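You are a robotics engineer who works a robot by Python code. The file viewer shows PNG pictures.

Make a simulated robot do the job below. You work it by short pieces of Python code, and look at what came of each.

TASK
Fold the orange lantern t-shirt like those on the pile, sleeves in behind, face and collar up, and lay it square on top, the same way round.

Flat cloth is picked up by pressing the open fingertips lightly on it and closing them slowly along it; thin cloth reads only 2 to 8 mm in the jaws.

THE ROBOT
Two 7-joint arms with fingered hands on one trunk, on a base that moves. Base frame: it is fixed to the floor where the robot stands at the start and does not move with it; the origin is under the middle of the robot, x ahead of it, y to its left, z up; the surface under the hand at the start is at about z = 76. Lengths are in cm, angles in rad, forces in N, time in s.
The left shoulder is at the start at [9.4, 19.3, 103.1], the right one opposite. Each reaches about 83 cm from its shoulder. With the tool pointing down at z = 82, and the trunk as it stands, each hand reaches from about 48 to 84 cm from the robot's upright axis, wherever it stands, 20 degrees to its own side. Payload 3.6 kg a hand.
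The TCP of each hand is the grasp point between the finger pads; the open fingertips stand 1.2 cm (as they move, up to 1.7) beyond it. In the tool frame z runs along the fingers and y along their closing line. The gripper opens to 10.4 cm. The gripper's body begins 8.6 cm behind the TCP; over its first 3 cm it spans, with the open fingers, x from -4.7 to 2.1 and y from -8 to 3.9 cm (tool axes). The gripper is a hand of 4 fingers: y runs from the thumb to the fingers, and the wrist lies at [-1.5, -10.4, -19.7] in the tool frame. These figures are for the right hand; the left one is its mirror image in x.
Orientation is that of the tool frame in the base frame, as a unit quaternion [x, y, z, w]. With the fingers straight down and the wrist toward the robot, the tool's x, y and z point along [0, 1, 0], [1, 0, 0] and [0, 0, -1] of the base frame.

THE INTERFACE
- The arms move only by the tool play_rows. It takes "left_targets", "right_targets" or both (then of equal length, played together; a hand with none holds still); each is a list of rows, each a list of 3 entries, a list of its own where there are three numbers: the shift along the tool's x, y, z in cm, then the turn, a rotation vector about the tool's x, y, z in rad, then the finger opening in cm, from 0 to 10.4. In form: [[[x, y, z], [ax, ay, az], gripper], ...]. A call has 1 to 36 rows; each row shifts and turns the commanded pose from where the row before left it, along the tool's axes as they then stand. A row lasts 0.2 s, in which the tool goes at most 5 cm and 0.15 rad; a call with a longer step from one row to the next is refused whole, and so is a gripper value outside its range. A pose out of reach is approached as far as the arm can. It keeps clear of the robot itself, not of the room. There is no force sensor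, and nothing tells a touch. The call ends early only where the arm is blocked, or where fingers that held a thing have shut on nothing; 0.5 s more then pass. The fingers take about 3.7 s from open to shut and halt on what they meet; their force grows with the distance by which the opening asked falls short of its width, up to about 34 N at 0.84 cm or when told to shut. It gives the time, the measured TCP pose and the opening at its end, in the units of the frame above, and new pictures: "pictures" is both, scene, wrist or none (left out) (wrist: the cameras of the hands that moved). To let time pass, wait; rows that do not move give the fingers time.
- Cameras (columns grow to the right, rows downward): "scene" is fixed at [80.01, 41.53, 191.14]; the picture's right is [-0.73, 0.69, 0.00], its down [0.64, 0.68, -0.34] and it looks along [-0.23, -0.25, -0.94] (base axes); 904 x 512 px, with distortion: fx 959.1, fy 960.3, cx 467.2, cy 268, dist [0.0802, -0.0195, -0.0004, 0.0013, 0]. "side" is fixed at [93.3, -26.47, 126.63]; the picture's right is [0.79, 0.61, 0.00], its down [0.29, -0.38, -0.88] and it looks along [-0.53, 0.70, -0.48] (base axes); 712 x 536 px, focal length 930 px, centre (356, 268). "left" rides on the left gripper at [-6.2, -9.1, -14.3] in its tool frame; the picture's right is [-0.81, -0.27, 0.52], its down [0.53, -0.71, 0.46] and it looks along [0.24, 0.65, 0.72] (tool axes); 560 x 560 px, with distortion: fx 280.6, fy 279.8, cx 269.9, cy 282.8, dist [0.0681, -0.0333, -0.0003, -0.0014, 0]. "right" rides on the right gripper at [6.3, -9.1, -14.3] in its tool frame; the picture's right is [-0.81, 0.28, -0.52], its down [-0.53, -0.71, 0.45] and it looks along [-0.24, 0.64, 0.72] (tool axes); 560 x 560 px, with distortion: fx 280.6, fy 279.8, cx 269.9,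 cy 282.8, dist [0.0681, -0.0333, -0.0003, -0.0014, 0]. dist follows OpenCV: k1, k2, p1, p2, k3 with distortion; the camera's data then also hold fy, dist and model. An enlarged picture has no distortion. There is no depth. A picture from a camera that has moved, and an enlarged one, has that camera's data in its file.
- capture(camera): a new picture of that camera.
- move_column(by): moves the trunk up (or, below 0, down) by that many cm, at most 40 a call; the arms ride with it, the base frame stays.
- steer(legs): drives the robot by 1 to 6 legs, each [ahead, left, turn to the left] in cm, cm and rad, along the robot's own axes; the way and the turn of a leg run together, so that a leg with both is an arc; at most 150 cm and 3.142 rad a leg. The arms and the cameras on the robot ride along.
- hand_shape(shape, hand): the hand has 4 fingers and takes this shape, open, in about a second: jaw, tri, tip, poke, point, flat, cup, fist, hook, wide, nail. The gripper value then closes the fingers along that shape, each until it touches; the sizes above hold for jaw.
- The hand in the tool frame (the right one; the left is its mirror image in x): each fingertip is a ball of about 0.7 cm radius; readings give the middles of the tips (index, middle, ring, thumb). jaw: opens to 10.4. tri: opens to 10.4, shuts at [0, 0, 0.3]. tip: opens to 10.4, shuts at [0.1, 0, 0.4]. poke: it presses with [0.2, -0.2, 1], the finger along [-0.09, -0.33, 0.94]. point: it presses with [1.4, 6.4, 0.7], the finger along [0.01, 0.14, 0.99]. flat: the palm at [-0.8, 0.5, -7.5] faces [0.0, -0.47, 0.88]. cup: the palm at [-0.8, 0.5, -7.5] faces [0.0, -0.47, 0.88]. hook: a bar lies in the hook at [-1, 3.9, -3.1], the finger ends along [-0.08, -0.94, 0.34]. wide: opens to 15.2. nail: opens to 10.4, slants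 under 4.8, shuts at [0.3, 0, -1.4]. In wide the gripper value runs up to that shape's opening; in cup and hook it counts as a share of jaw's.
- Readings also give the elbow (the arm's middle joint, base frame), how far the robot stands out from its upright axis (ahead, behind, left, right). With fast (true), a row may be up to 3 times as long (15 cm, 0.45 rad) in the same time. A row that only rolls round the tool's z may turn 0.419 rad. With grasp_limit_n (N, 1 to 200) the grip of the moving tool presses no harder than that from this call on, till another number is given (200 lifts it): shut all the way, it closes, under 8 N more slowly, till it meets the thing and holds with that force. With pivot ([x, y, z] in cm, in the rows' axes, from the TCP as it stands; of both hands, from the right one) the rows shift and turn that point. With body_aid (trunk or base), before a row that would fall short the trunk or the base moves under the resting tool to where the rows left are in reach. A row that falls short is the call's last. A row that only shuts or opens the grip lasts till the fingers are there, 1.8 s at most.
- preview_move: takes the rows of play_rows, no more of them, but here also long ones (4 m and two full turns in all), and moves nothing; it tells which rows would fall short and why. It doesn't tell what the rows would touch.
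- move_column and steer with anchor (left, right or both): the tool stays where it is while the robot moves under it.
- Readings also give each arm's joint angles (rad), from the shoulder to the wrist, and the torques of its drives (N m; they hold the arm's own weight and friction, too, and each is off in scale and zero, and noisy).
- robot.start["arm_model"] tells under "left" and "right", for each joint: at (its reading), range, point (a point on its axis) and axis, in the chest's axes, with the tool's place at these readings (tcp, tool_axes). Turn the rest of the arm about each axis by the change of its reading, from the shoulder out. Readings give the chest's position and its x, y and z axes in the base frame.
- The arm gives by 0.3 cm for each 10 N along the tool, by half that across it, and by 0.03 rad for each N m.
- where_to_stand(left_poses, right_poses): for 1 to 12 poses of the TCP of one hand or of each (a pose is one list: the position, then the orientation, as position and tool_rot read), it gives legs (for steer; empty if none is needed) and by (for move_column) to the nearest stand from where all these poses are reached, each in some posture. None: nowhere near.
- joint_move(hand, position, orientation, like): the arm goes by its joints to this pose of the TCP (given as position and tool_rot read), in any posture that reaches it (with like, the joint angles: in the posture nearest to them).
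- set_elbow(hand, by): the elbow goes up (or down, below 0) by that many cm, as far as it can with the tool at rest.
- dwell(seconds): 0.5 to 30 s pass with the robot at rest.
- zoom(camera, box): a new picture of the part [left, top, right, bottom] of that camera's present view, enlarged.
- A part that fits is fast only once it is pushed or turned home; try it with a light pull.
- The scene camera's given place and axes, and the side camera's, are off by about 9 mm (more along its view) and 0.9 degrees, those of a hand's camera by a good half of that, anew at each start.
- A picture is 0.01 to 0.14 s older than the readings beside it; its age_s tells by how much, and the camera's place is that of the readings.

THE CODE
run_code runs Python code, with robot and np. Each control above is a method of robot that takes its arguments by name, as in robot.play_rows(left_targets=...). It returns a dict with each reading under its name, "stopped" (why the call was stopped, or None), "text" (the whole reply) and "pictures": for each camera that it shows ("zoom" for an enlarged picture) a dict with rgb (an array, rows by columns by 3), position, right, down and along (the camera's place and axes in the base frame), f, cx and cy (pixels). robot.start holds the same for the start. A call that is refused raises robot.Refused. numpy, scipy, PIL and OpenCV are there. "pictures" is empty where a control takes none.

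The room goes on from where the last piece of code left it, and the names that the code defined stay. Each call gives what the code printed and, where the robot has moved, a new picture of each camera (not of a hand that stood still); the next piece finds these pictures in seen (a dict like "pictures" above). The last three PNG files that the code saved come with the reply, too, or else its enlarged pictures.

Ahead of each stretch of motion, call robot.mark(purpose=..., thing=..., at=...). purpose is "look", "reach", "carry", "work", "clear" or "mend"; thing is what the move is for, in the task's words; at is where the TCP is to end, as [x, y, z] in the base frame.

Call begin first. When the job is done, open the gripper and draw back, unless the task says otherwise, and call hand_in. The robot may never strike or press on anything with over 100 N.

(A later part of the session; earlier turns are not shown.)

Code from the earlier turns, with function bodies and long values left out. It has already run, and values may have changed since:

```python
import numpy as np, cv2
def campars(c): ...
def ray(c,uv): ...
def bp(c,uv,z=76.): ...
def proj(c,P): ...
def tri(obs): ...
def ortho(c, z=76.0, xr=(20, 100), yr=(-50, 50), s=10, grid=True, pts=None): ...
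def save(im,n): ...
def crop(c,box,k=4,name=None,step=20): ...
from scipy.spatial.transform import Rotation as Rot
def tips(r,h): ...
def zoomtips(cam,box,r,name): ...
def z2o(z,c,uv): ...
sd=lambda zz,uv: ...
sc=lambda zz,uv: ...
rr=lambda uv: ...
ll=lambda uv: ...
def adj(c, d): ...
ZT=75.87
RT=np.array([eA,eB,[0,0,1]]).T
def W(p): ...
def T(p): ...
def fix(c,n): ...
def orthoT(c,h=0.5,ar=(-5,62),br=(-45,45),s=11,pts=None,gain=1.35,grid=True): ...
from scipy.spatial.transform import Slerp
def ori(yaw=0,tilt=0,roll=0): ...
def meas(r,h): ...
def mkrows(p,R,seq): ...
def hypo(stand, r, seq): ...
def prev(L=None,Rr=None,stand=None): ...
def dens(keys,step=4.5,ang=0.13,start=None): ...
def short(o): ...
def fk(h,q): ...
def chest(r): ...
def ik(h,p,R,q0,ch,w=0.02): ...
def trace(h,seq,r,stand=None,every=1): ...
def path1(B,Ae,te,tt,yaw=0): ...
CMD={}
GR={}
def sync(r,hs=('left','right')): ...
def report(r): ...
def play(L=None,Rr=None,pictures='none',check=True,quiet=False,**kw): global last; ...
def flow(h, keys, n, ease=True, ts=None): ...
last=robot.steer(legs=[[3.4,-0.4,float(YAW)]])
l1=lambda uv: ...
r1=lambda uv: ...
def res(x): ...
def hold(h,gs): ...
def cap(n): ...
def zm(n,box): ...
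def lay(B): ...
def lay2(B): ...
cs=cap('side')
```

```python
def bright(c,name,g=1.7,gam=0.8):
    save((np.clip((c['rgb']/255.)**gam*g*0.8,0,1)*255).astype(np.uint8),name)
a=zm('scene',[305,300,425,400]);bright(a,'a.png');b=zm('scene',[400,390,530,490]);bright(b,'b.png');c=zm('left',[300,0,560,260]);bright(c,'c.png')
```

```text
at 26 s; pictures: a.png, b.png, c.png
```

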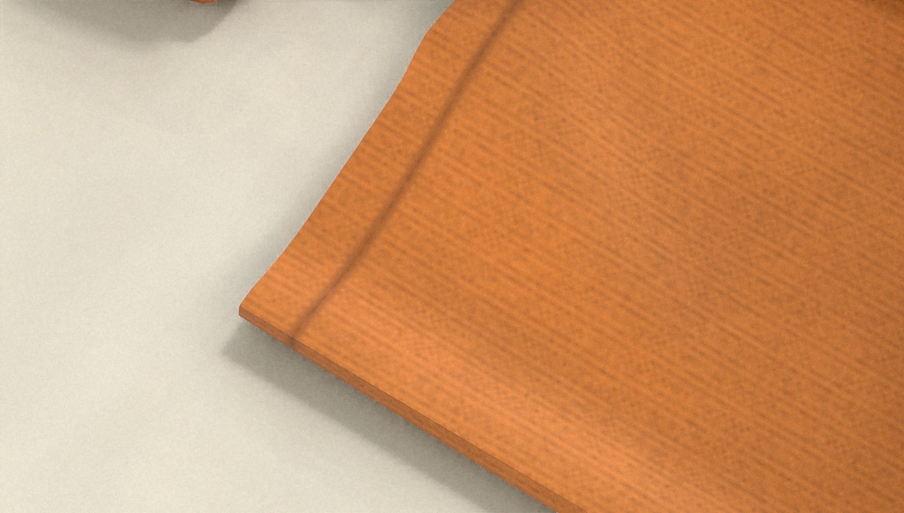

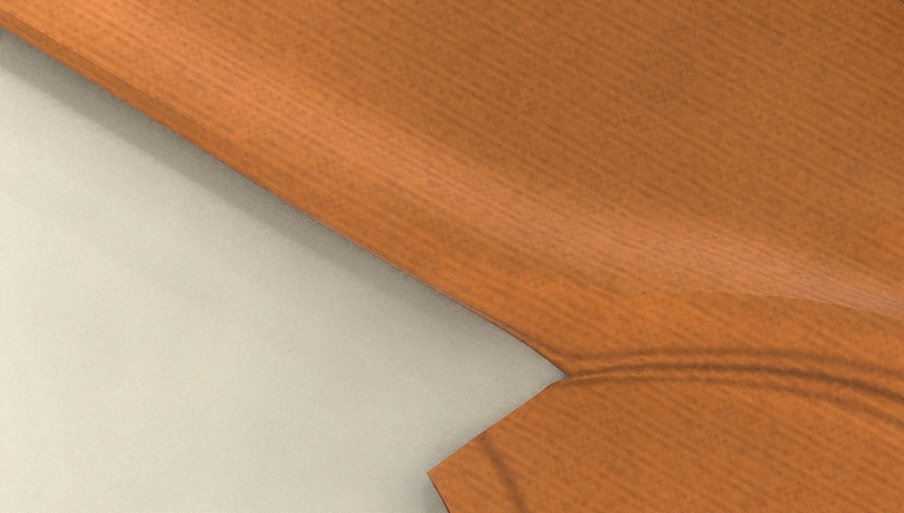

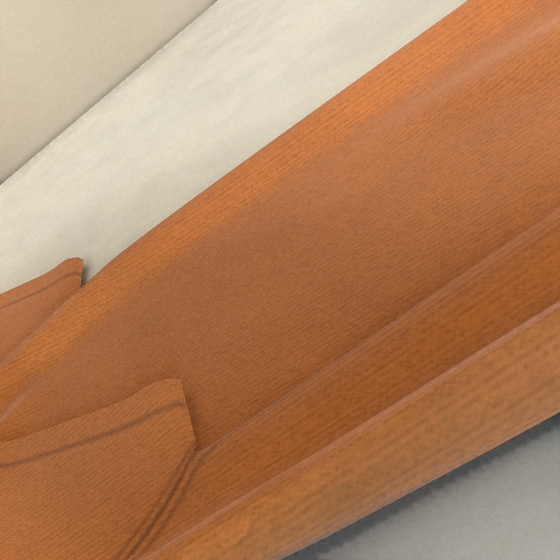

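```python
robot.mark(purpose='work',thing='draw the t-shirt flat',at=list(map(float,W([3.8,33.2,2.2]))))
r=play(flow('left',[(W([3.8,33.3,2.3]),ori(0,-1),0)],7),flow('right',[(W([3.6,0.0,2.3]),ori(0,-1),0)],7))
save(orthoT(cap('scene'),h=0.7,ar=(-3,48),br=(-12,43),s=16),'a.png')
```

```text
t 27.8 stopped None
left T [ 3.76 33.28  2.31] err [-0.04 -0.02  0.01] rot err [-0.002  0.    -0.001] open 0.06
   tips tool [[-0.62, 1.28, 0.54], [0.86, 0.2, 0.06], [2.64, 0.21, 0.06], [-0.25, 0.14, -0.16]]
   tips T [[5.03, 32.66, 1.75], [3.96, 34.14, 2.24], [3.97, 35.92, 2.24], [3.9, 33.03, 2.47]]
   q [1.374, 0.977, -0.855, 2.454, 0.677, -1.646, 1.145] tau [9.28, 3.77, 5.26, 2.1, -0.54, 0.1, 0.02]
right T [3.6  0.03 2.31] err [0.   0.03 0.01] rot err [ 0.    -0.    -0.001] open 0.06
   tips tool [[0.7, 1.46, 0.52], [-1.21, 0.38, 0.19], [-2.75, 0.25, 0.02], [0.45, -0.11, 0.08]]
   tips T [[5.06, 0.73, 1.77], [3.98, -1.18, 2.11], [3.85, -2.72, 2.28], [3.49, 0.48, 2.23]]
   q [2.079, 1.091, -1.644, 2.463, -2.379, 1.403, -1.681] tau [11.56, 2.07, 6.21, 0.71, -0.66, 0.29, 0.03]
at 28 s; pictures: scene, right, left, side, a.png
```

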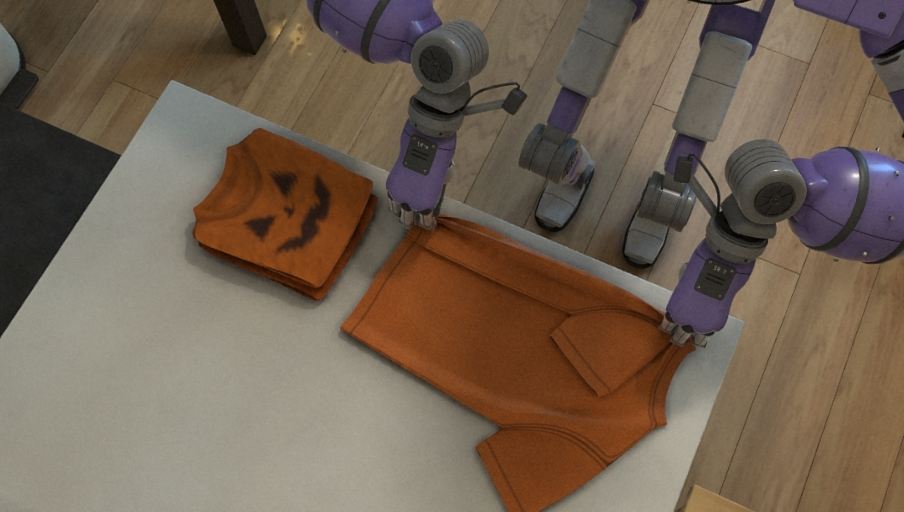

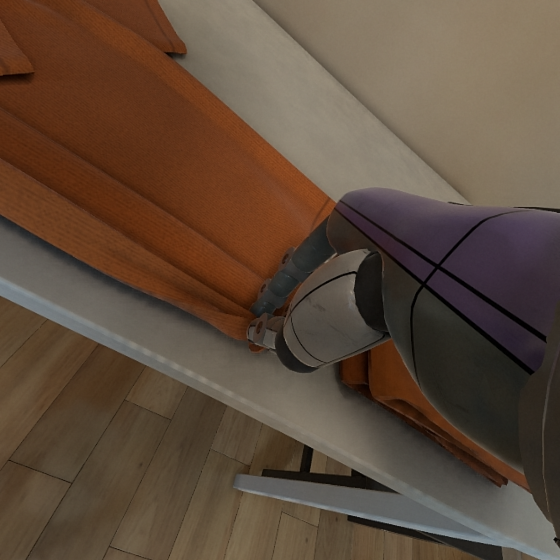

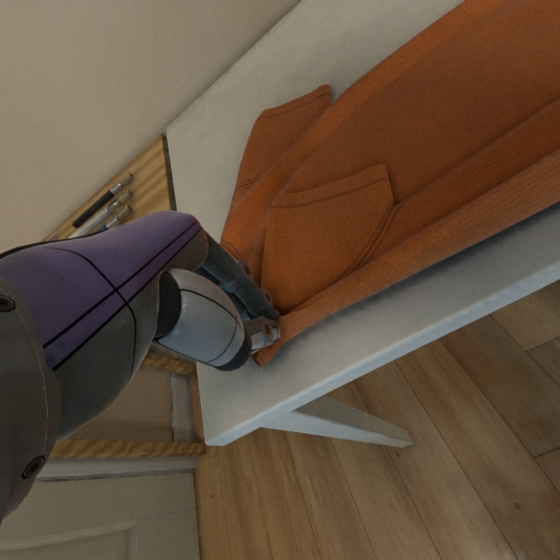

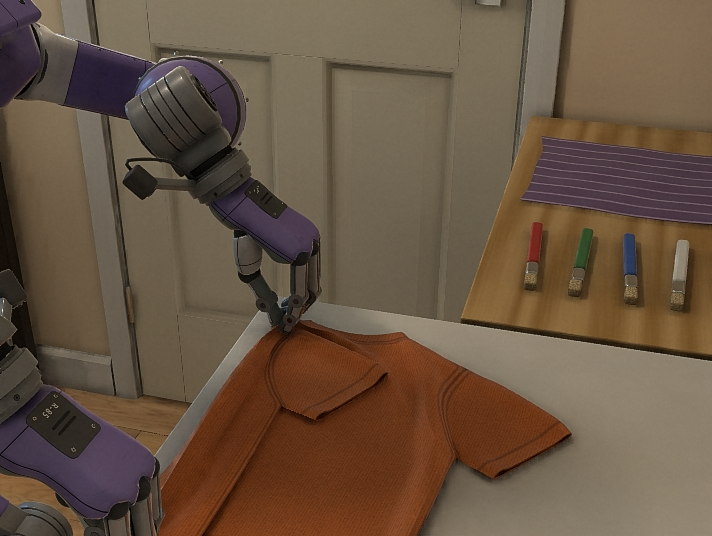

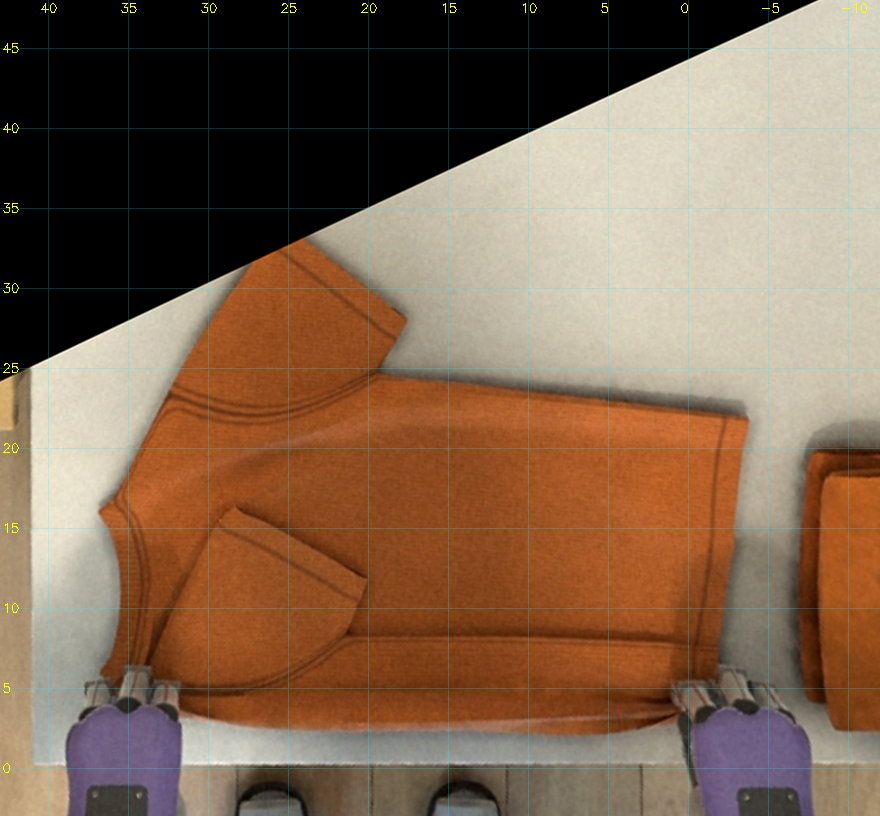

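```python
robot.mark(purpose='clear',thing='first side fold of the t-shirt',at=list(map(float,W([6,33,8]))))
def rel(h,d,g,R=None): return (CMD[h][0]+RT@np.array(d,float),CMD[h][1] if R is None else R,g)
seq={h:[rel(h,[0,0,0],1.3),rel(h,[0,0,0],1.8),rel(h,[0,0,0.1],2.3),rel(h,[0,0,0.4],2.8),rel(h,[0.1,0,1.2],3.2),rel(h,[0.4,0,2.6],3.6),rel(h,[1.2,0,4.2],3.6)] for h in CMD}
r=play(seq['left'],seq['right'],quiet=True)
robot.mark(purpose='reach',thing='far sleeve and side edge of the t-shirt',at=list(map(float,W([29,27,8]))))
r=play(flow('left',[(W([14,31,10]),ori(0,0),3.6),(W([26,28,9]),ori(0,1),3.6)],9),flow('right',[(W([12,-3,10]),ori(0,0),3.6),(W([21,-4,9]),ori(0,1),3.6)],9))
save(orthoT(cap('scene'),h=0.7,ar=(-3,48),br=(-12,43),s=16),'a.png')
```

```text
t 32.7 stopped None
left T [26.03 28.01  9.03] err [0.03 0.01 0.03] rot err [ 0.001  0.006 -0.001] open 3.68
   tips tool [[-0.58, 2.5, 0.39], [1.07, 2.49, 0.4], [2.65, 2.43, 0.01], [0.02, -2.57, 0.29]]
   tips T [[28.53, 27.43, 8.67], [28.52, 29.08, 8.66], [28.46, 30.66, 9.05], [23.46, 28.03, 8.71]]
   q [1.826, 0.475, -0.932, 1.525, 0.7, -1.522, 0.763] tau [15.53, 0.53, 5.75, 3.41, -0.42, 0.46, 0.09]
right T [20.99 -3.91  8.98] err [-0.01  0.09 -0.02] rot err [-0.003  0.001  0.001] open 3.39
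   tips tool [[0.64, 2.53, 0.38], [-1.12, 2.5, 0.36], [-2.66, 2.63, 0.05], [-0.09, -2.57, 0.36]]
   tips T [[23.53, -3.27, 8.64], [23.5, -5.03, 8.67], [23.62, -6.57, 8.98], [18.43, -4.01, 8.58]]
   q [2.229, 0.92, -1.557, 1.801, -2.087, 1.197, -2.162] tau [15.63, 1.69, 7.42, 0.2, -0.88, -0.43, 0.08]
at 33 s; pictures: scene, right, left, side, a.png
```

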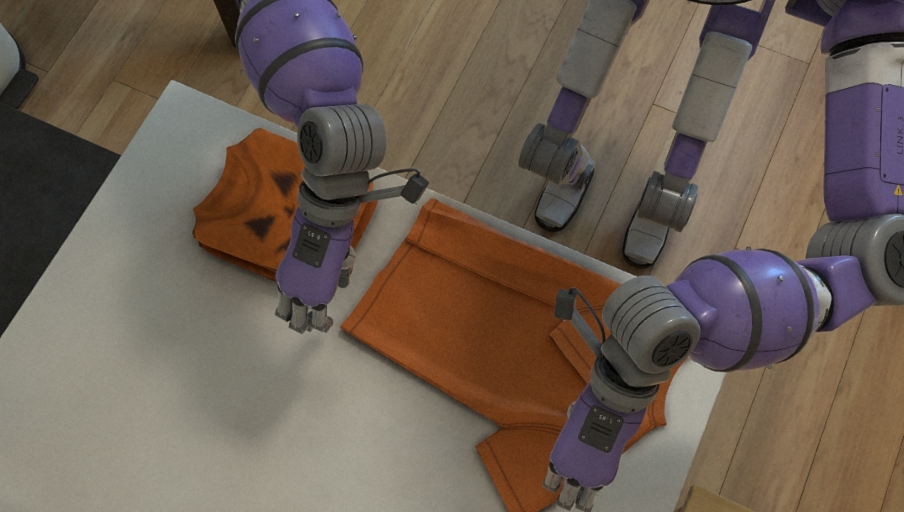

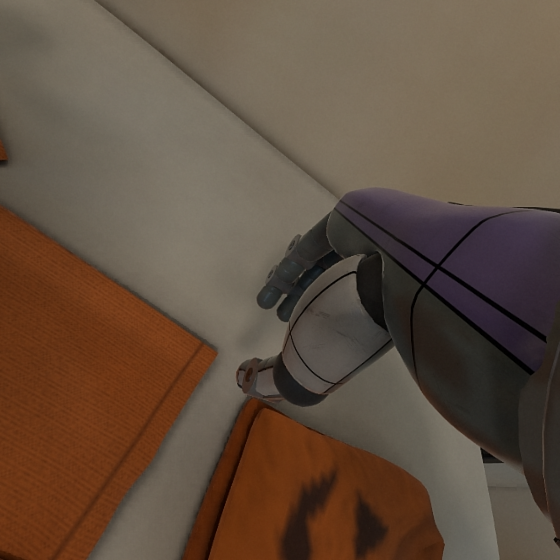

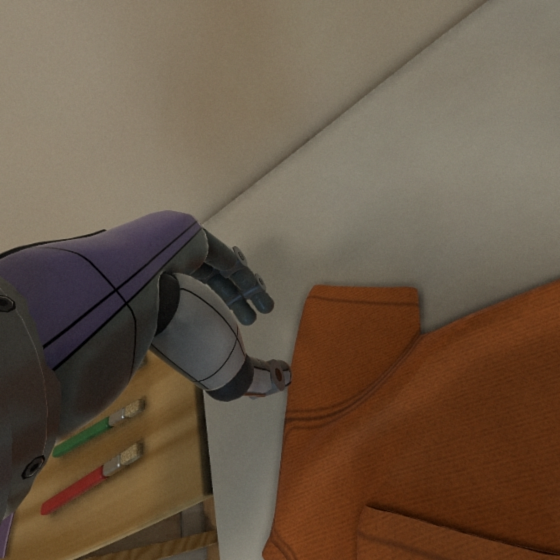

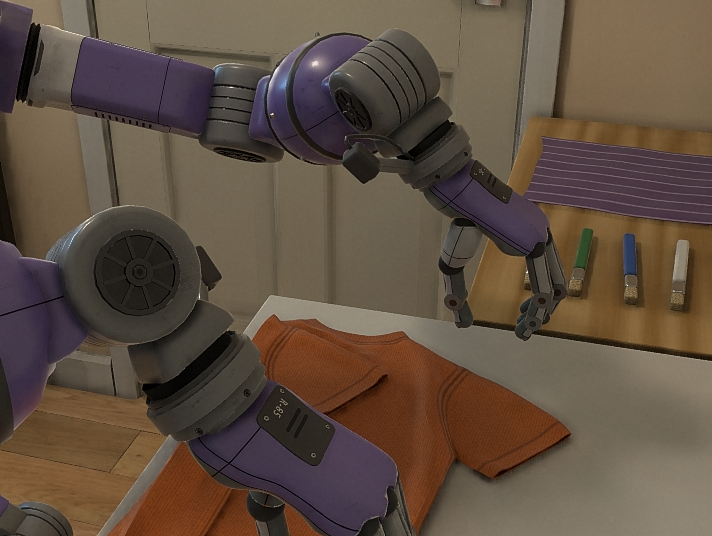

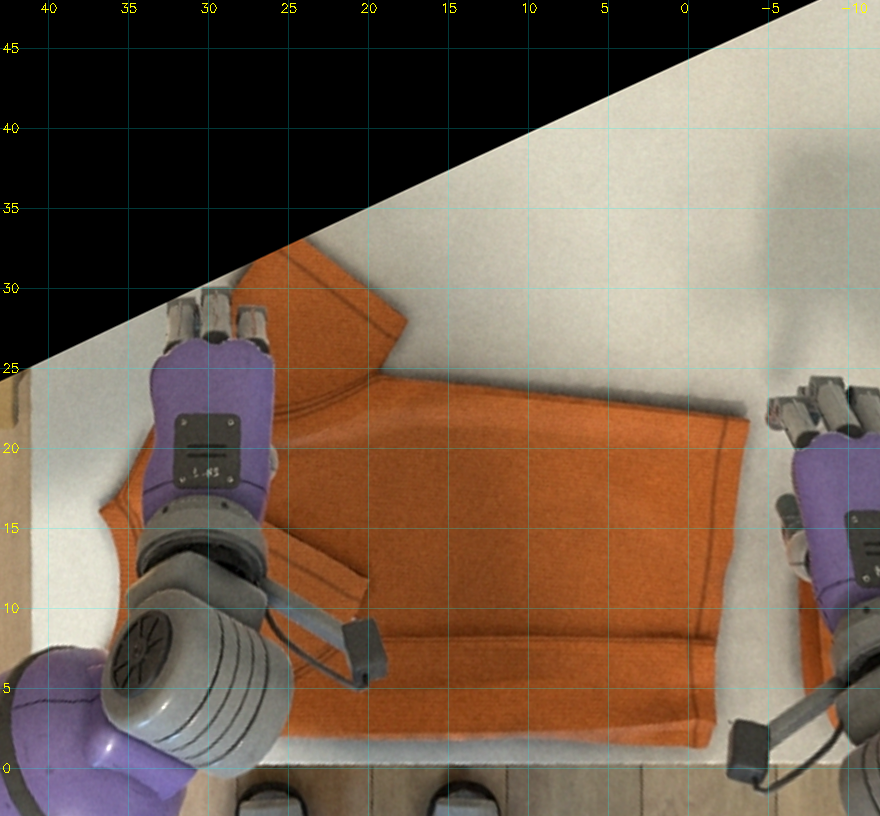

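```python
cl,cs,cr,cc=cap('left'),cap('side'),cap('right'),cap('scene')
a=zm('right',[140,300,260,420]);bright(a,'a.png')
X,e=tri([(cr,(218,353)),(cc,(341.5,328))]);print('hem far corner',T(X),e)
for nm,ob in dict(pit=[(cl,(421,335)),(cc,(500,427)),(cs,(456,458))],slLo=[(cl,(418,288)),(cc,(476,447)),(cs,(493,477)),(cr,(7,160))],tip=[(cl,(314,285)),(cs,(571,434))],seam=[(cl,(286,424)),(cs,(463,368))],colF=[(cc,(666,424)),(cs,(402,332))],slN=[(cl,(367,505)),(cs,(387,375))]).items():
    X,e=tri(ob);print(nm,T(X),np.round(e,2))
print('colN, corner',T(bp(cs,[(315,319),(275,315)],ZT+0.7)))
b=zm('side',[240,300,440,450]);bright(b,'b.png');c=zm('scene',[330,180,520,340]);bright(c,'c.png')
```

```text
hem far corner [21.913 -3.525  1.151] [0.11140085163037193, 0.11140085163038337]
pit [24.617 19.34   0.335] [0.09 0.1  0.04]
slLo [27.979 17.56   0.52 ] [0.13 0.12 0.09 0.1 ]
tip [33.682 24.897  0.667] [0.01 0.01]
seam [22.933 32.319  0.526] [0.03 0.03]
colF [15.91  36.877  0.495] [0.11 0.11]
slN [16.459 28.104  1.282] [0.03 0.03]
colN, corner [[ 6.6   36.488  0.7  ]
 [ 2.338 36.064  0.7  ]]
at 33 s; pictures: a.png, b.png, c.png
```

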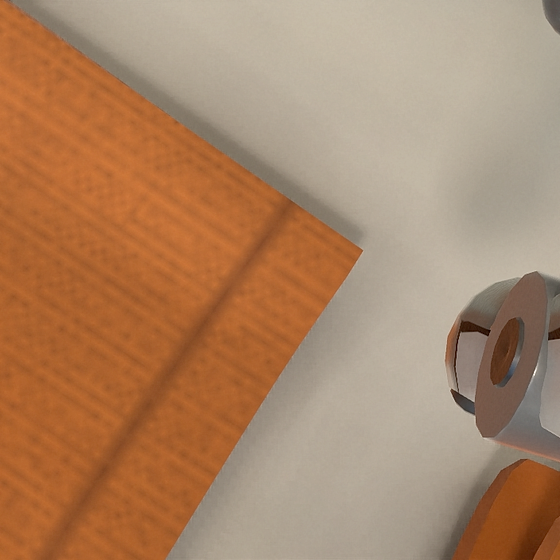

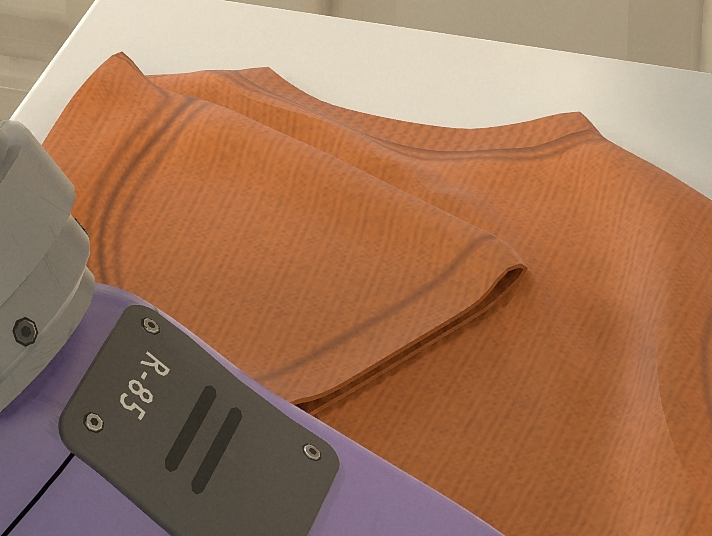

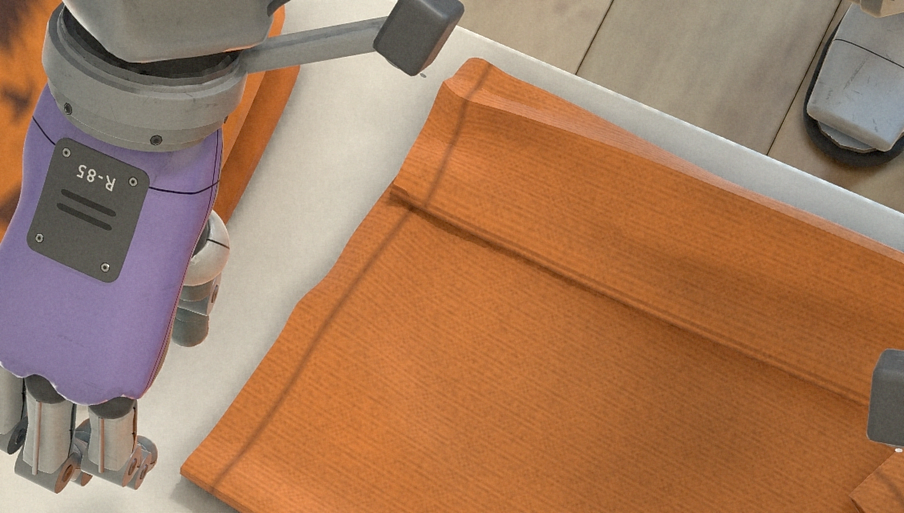

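```python
robot.mark(purpose='reach',thing='far sleeve tip and hem corner of the t-shirt',at=list(map(float,W([32.8,24.4,1.1]))))
r=play(flow('left',[(W([32.2,24.8,4.5]),ori(0,-2),3.6),(W([32.8,24.4,1.1]),ori(0,-3),3.6)],9),flow('right',[(W([22.2,-1.6,4.5]),ori(0,-2),3.6),(W([22.3,-1.4,1.1]),ori(0,-3),3.6)],9))
a=zm('side',[480,370,640,490]);bright(a,'a.png');b=zm('right',[180,240,360,420]);bright(b,'b.png')
```

```text
t 35.0 stopped None
left T [32.81 24.39  1.37] err [ 0.01 -0.01  0.27] rot err [-0.003 -0.009 -0.002] open 3.68
   tips tool [[-0.58, 2.5, 0.39], [1.07, 2.49, 0.4], [2.65, 2.43, 0.01], [0.02, -2.57, 0.29]]
   tips T [[35.29, 23.81, 0.87], [35.29, 25.46, 0.86], [35.25, 27.04, 1.25], [30.23, 24.42, 1.19]]
   q [1.85, 0.199, -0.972, 0.942, 0.646, -1.246, 0.6] tau [14.72, -0.43, 3.55, 3.54, 0.08, 0.14, 0.08]
right T [22.37 -1.33  1.5 ] err [0.07 0.07 0.4 ] rot err [-0.002 -0.007  0.001] open 3.42
   tips tool [[0.64, 2.53, 0.38], [-1.12, 2.5, 0.36], [-2.66, 2.63, 0.05], [-0.09, -2.57, 0.36]]
   tips T [[24.88, -0.69, 1.01], [24.85, -2.45, 1.03], [25.0, -3.99, 1.34], [19.78, -1.42, 1.26]]
   q [2.101, 0.794, -1.597, 1.662, -2.157, 1.119, -2.128] tau [13.0, 2.26, 5.22, 0.08, 0.13, 0.24, 0.02]
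at 35 s; pictures: scene, right, left, side, a.png, b.png
```

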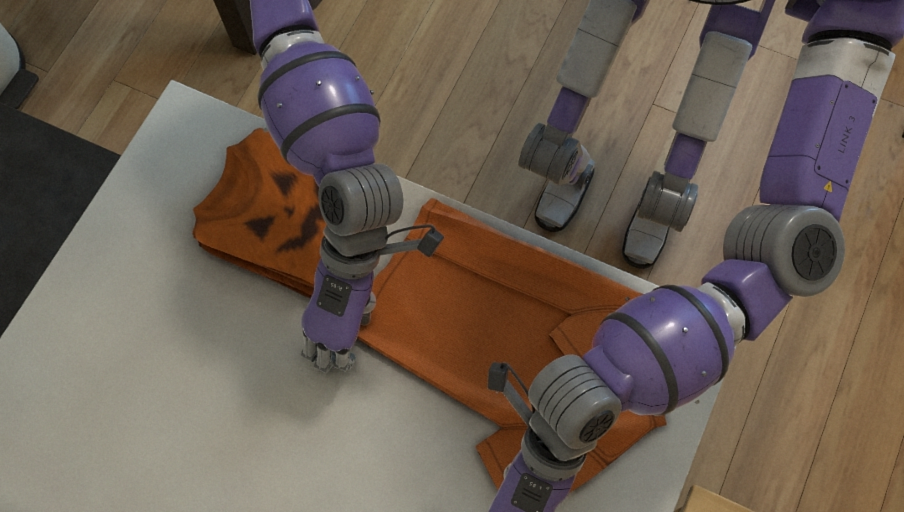

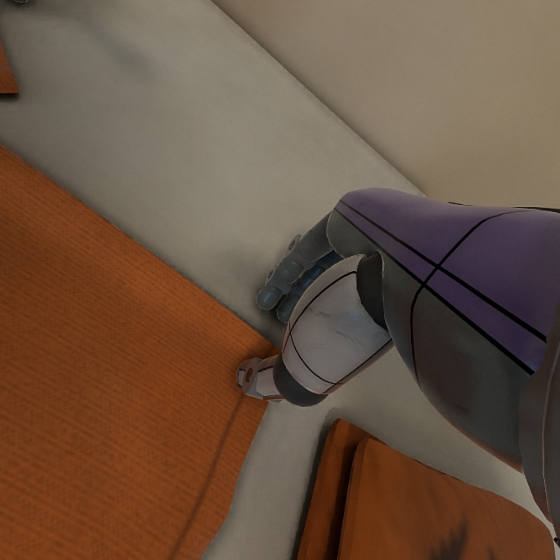

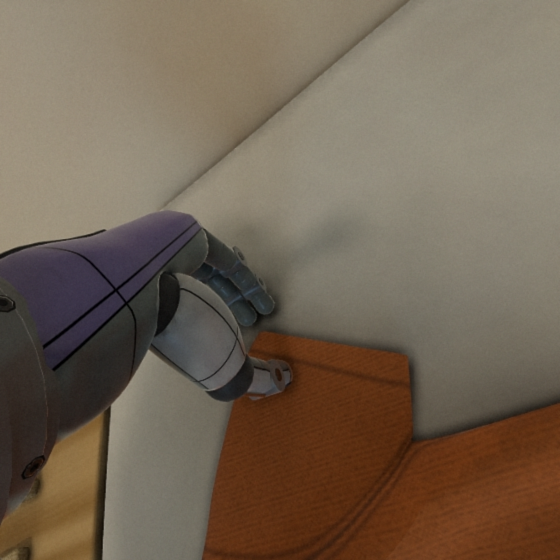

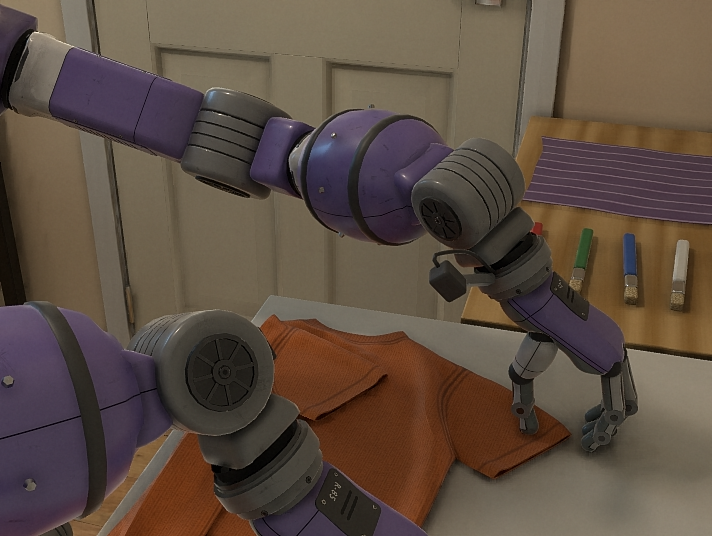

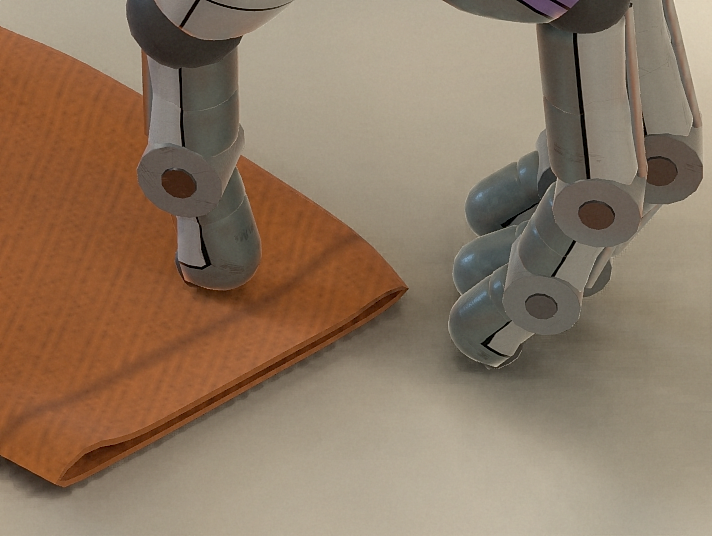

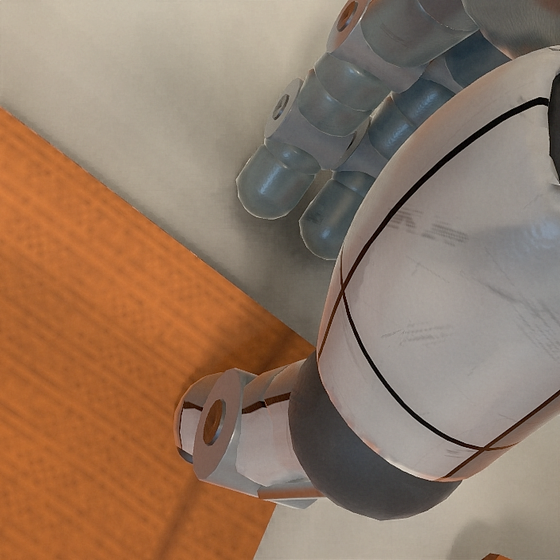

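```python
robot.mark(purpose='work',thing='pinch the far sleeve and hem corner',at=list(map(float,CMD['left'][0])))
gs=[3.2,2.8,2.4,2.0,1.65,1.3,0,0]
def closing(h,gs,R=None,d=(0,0,0)):
    n=len(gs);p,Q=CMD[h];sl=Slerp([0,1],Rot.from_matrix([Q,Q if R is None else R]))
    return [(p+RT@np.array(d,float)*min(1,(i+1)/(n-2)),sl(min(1,(i+1)/(n-2))).as_matrix(),g) for i,g in enumerate(gs)]
r=play(closing('left',gs,ori(0,-6)),closing('right',gs,ori(0,-6)))
a=zm('side',[480,370,640,490]);bright(a,'a.png');b=zm('right',[180,240,360,420]);bright(b,'b.png')
```

```text
t 37.6 stopped None
left T [32.77 24.44  1.26] err [-0.03  0.04  0.16] rot err [ 0.003 -0.003 -0.003] open 0.26
   tips tool [[-0.64, 0.72, 0.34], [1.18, 0.39, 0.01], [2.68, 0.52, 0.08], [0.14, 0.33, -0.18]]
   tips T [[33.45, 23.8, 0.85], [33.16, 25.62, 1.21], [33.29, 27.12, 1.14], [33.12, 24.58, 1.41]]
   q [1.885, 0.157, -0.965, 0.84, 0.681, -1.265, 0.546] tau [16.48, -0.7, 3.63, 3.78, -0.01, 0.33, 0.09]
right T [22.3  -1.27  1.34] err [0.   0.13 0.24] rot err [-0.003 -0.     0.002] open 0.32
   tips tool [[0.59, 0.69, 0.27], [-1.14, 0.55, 0.11], [-2.73, 0.56, 0.1], [-0.13, 0.58, -0.28]]
   tips T [[22.96, -0.68, 1.0], [22.84, -2.41, 1.18], [22.86, -4.0, 1.19], [22.91, -1.4, 1.56]]
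   q [2.11, 0.768, -1.593, 1.609, -2.084, 1.145, -2.18] tau [15.24, 2.37, 5.4, -0.3, -0.32, 0.19, -0.07]
at 38 s; pictures: scene, right, left, side, a.png, b.png
```

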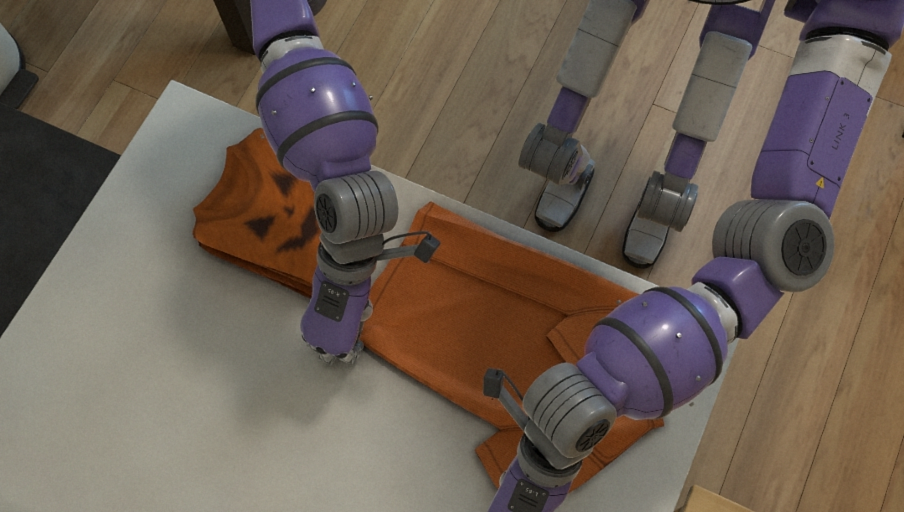

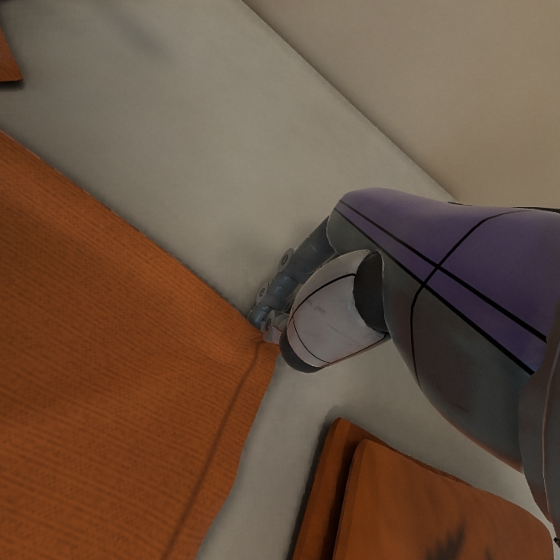

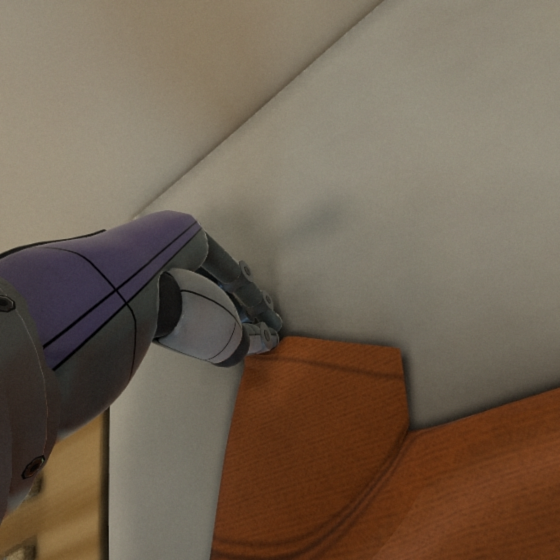

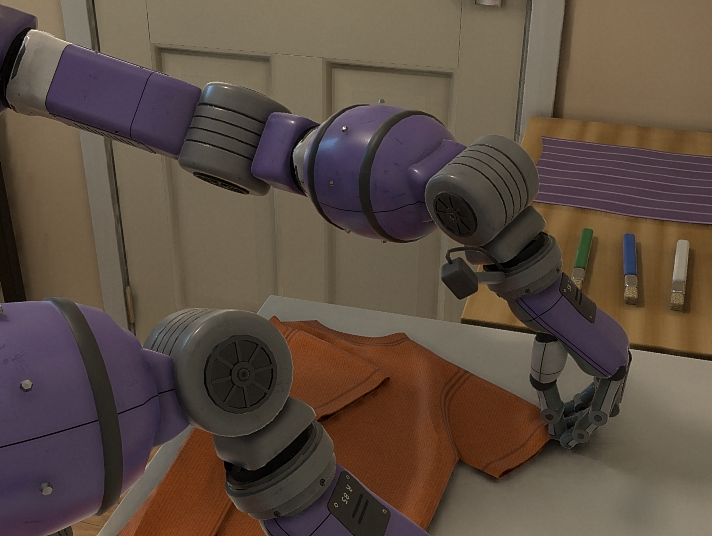

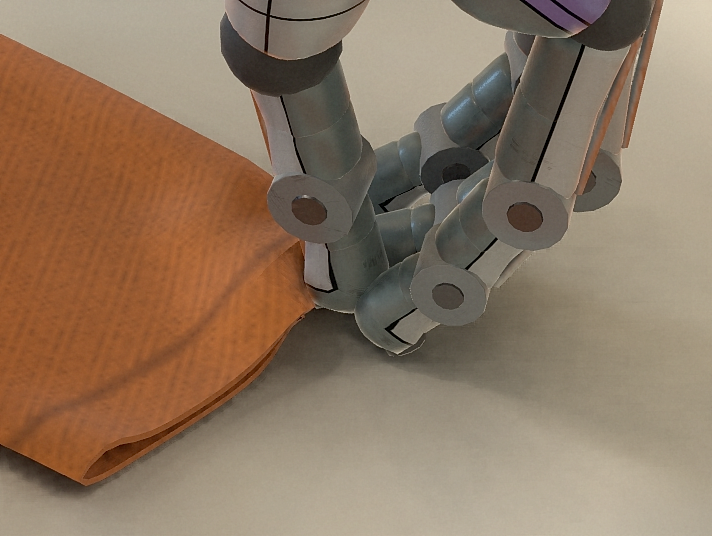

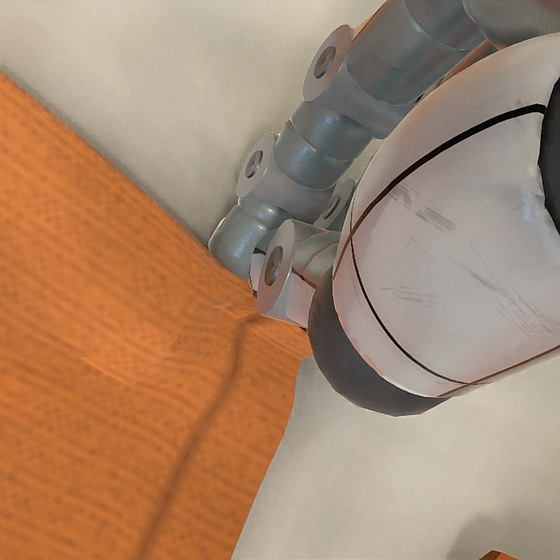

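```python
robot.mark(purpose='work',thing='fold the far side of the t-shirt in',at=list(map(float,W([34.3,26,4]))))
r=play(flow('left',[(W([34.0,25.6,4.0]),ori(0,-6),0)],6),flow('right',[(W([23.5,-0.2,3.6]),ori(0,-6),0)],6))
a=zm('side',[480,340,660,475]);bright(a,'a.png');b=zm('right',[180,240,360,420]);bright(b,'b.png')
```

```text
t: 39.0
left_position: [69.59, 35.92, 79.21]
left_tool_rot: [0.563, 0.825, -0.042, -0.03]
left_opening: 0.0
left_shape: jaw
left_fingertips: [[-0.69, 0.79, 0.47], [1.14, 0.05, 0.34], [2.72, 0.08, -0.03], [-0.02, 0.34, 0.13]]
left_joint angles: [1.936, 0.141, -0.944, 0.771, 0.702, -1.272, 0.492]
left_joint torques: [18.48, -0.82, 4.2, 4.18, -0.15, 0.38, 0.07]
left_elbow: [32.6, 34.8, 96.3]
right_position: [69.26, 8.16, 78.86]
right_tool_rot: [0.562, 0.825, -0.045, -0.028]
right_opening: 0.0
right_shape: jaw
right_fingertips: [[0.58, 1.0, 0.4], [-1.05, 0.41, 0.4], [-2.72, 0.04, 0.06], [0.03, 0.25, 0.09]]
right_joint angles: [2.138, 0.731, -1.58, 1.571, -2.053, 1.178, -2.201]
right_joint torques: [18.37, 0.92, 7.11, -0.02, -0.57, -0.32, -0.01]
right_elbow: [49.5, -22.2, 101.3]
left joints allow a turn about the tool's z of: [0.524, -0.524]
right joints allow a turn about the tool's z of: [1.745, -0.524]
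trunk travel left (down, up): [-25.7, 27.9]
robot x, y, heading: [2.86, 0.15, 0.375]
stands out: [80.0, 29.0, 29.0, 44.0]
chest position: [10.59, 3.13, 104.17]
chest axes: [[0.7479, 0.298, -0.5931], [-0.3702, 0.929, 0.0], [0.5509, 0.2196, 0.8051]]
stopped in row 5 (left hand): the held thing left the tool; the commanded pose is now the measured one
t 39.0 stopped stopped in row 5 (left hand): the held thing left the tool; the commanded pose is now the measured one
left T [33.7  25.26  3.34] err [-0.3  -0.34 -0.66] rot err [ 0.002 -0.001 -0.003] open 0.0
   tips tool [[-0.69, 0.79, 0.47], [1.14, 0.05, 0.34], [2.72, 0.08, -0.03], [-0.02, 0.34, 0.13]]
   tips T [[34.44, 24.57, 2.79], [33.72, 26.4, 3.0], [33.79, 27.98, 3.37], [34.03, 25.24, 3.18]]
   q [1.936, 0.141, -0.944, 0.771, 0.702, -1.272, 0.492] tau [18.48, -0.82, 4.2, 4.18, -0.15, 0.38, 0.07]
right T [23.2  -0.44  2.99] err [-0.3  -0.24 -0.61] rot err [-0.004  0.001 -0.001] open 0.0
   tips tool [[0.58, 1.0, 0.4], [-1.05, 0.41, 0.4], [-2.72, 0.04, 0.06], [0.03, 0.25, 0.09]]
   tips T [[24.15, 0.13, 2.48], [23.57, -1.5, 2.55], [23.23, -3.16, 2.94], [23.44, -0.41, 2.87]]
   q [2.138, 0.731, -1.58, 1.571, -2.053, 1.178, -2.201] tau [18.37, 0.92, 7.11, -0.02, -0.57, -0.32, -0.01]
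at 40 s; pictures: scene, right, left, side, a.png, b.png
```

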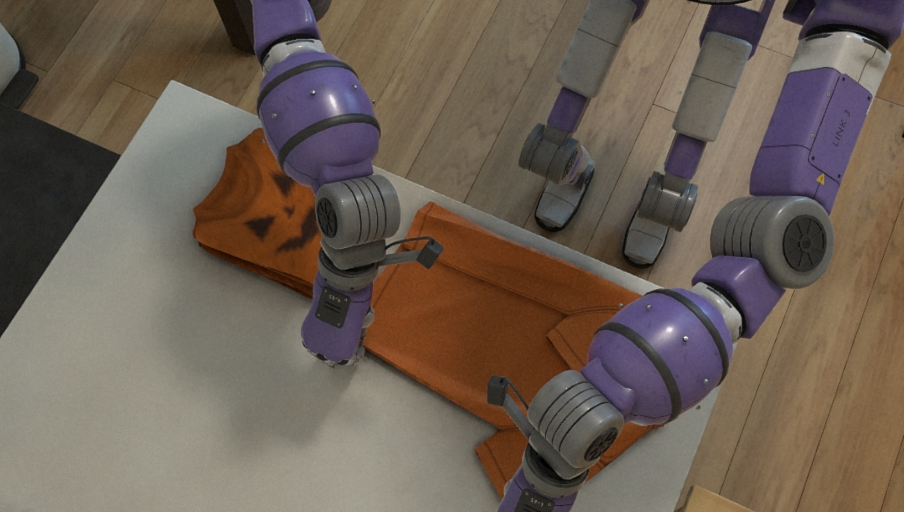

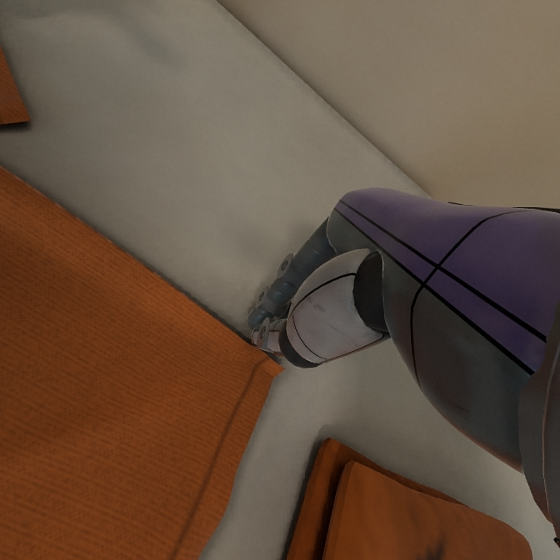

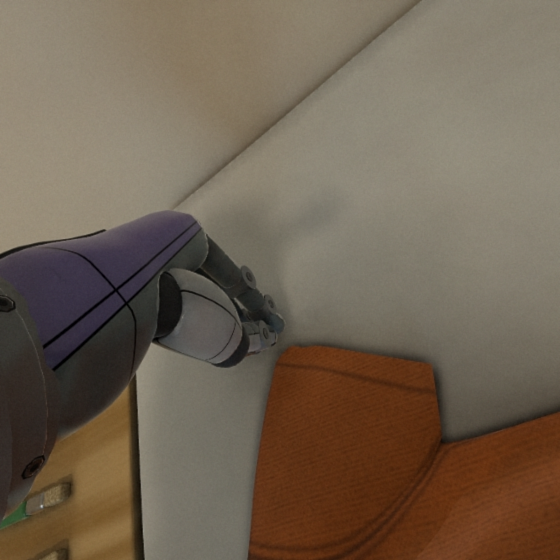

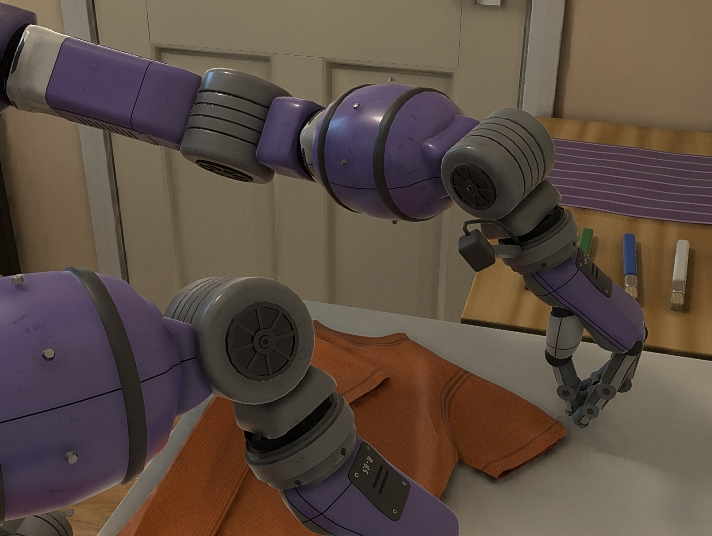

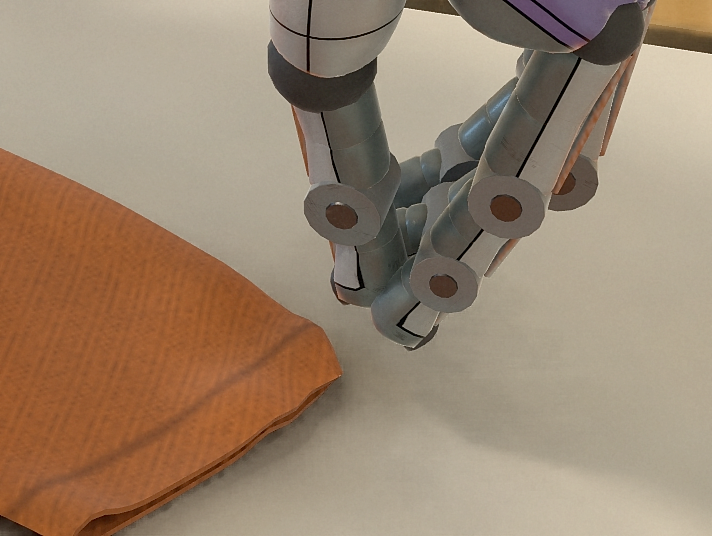

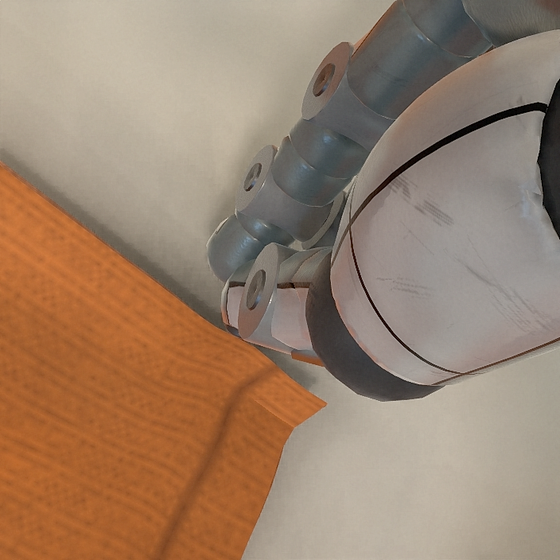

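```python
sync(last);GR['left']=GR['right']=0
cl,cs,cr,cc=cap('left'),cap('side'),cap('right'),cap('scene')
save(orthoT(cl,h=0.5,ar=(14,40),br=(8,38),s=26),'a.png');save(orthoT(cs,h=0.5,ar=(0,40),br=(8,42),s=22),'b.png');save(orthoT(cc,h=0.7,ar=(-3,40),br=(-10,42),s=17),'c.png')
```

```text
at 40 s; pictures: a.png, b.png, c.png
```

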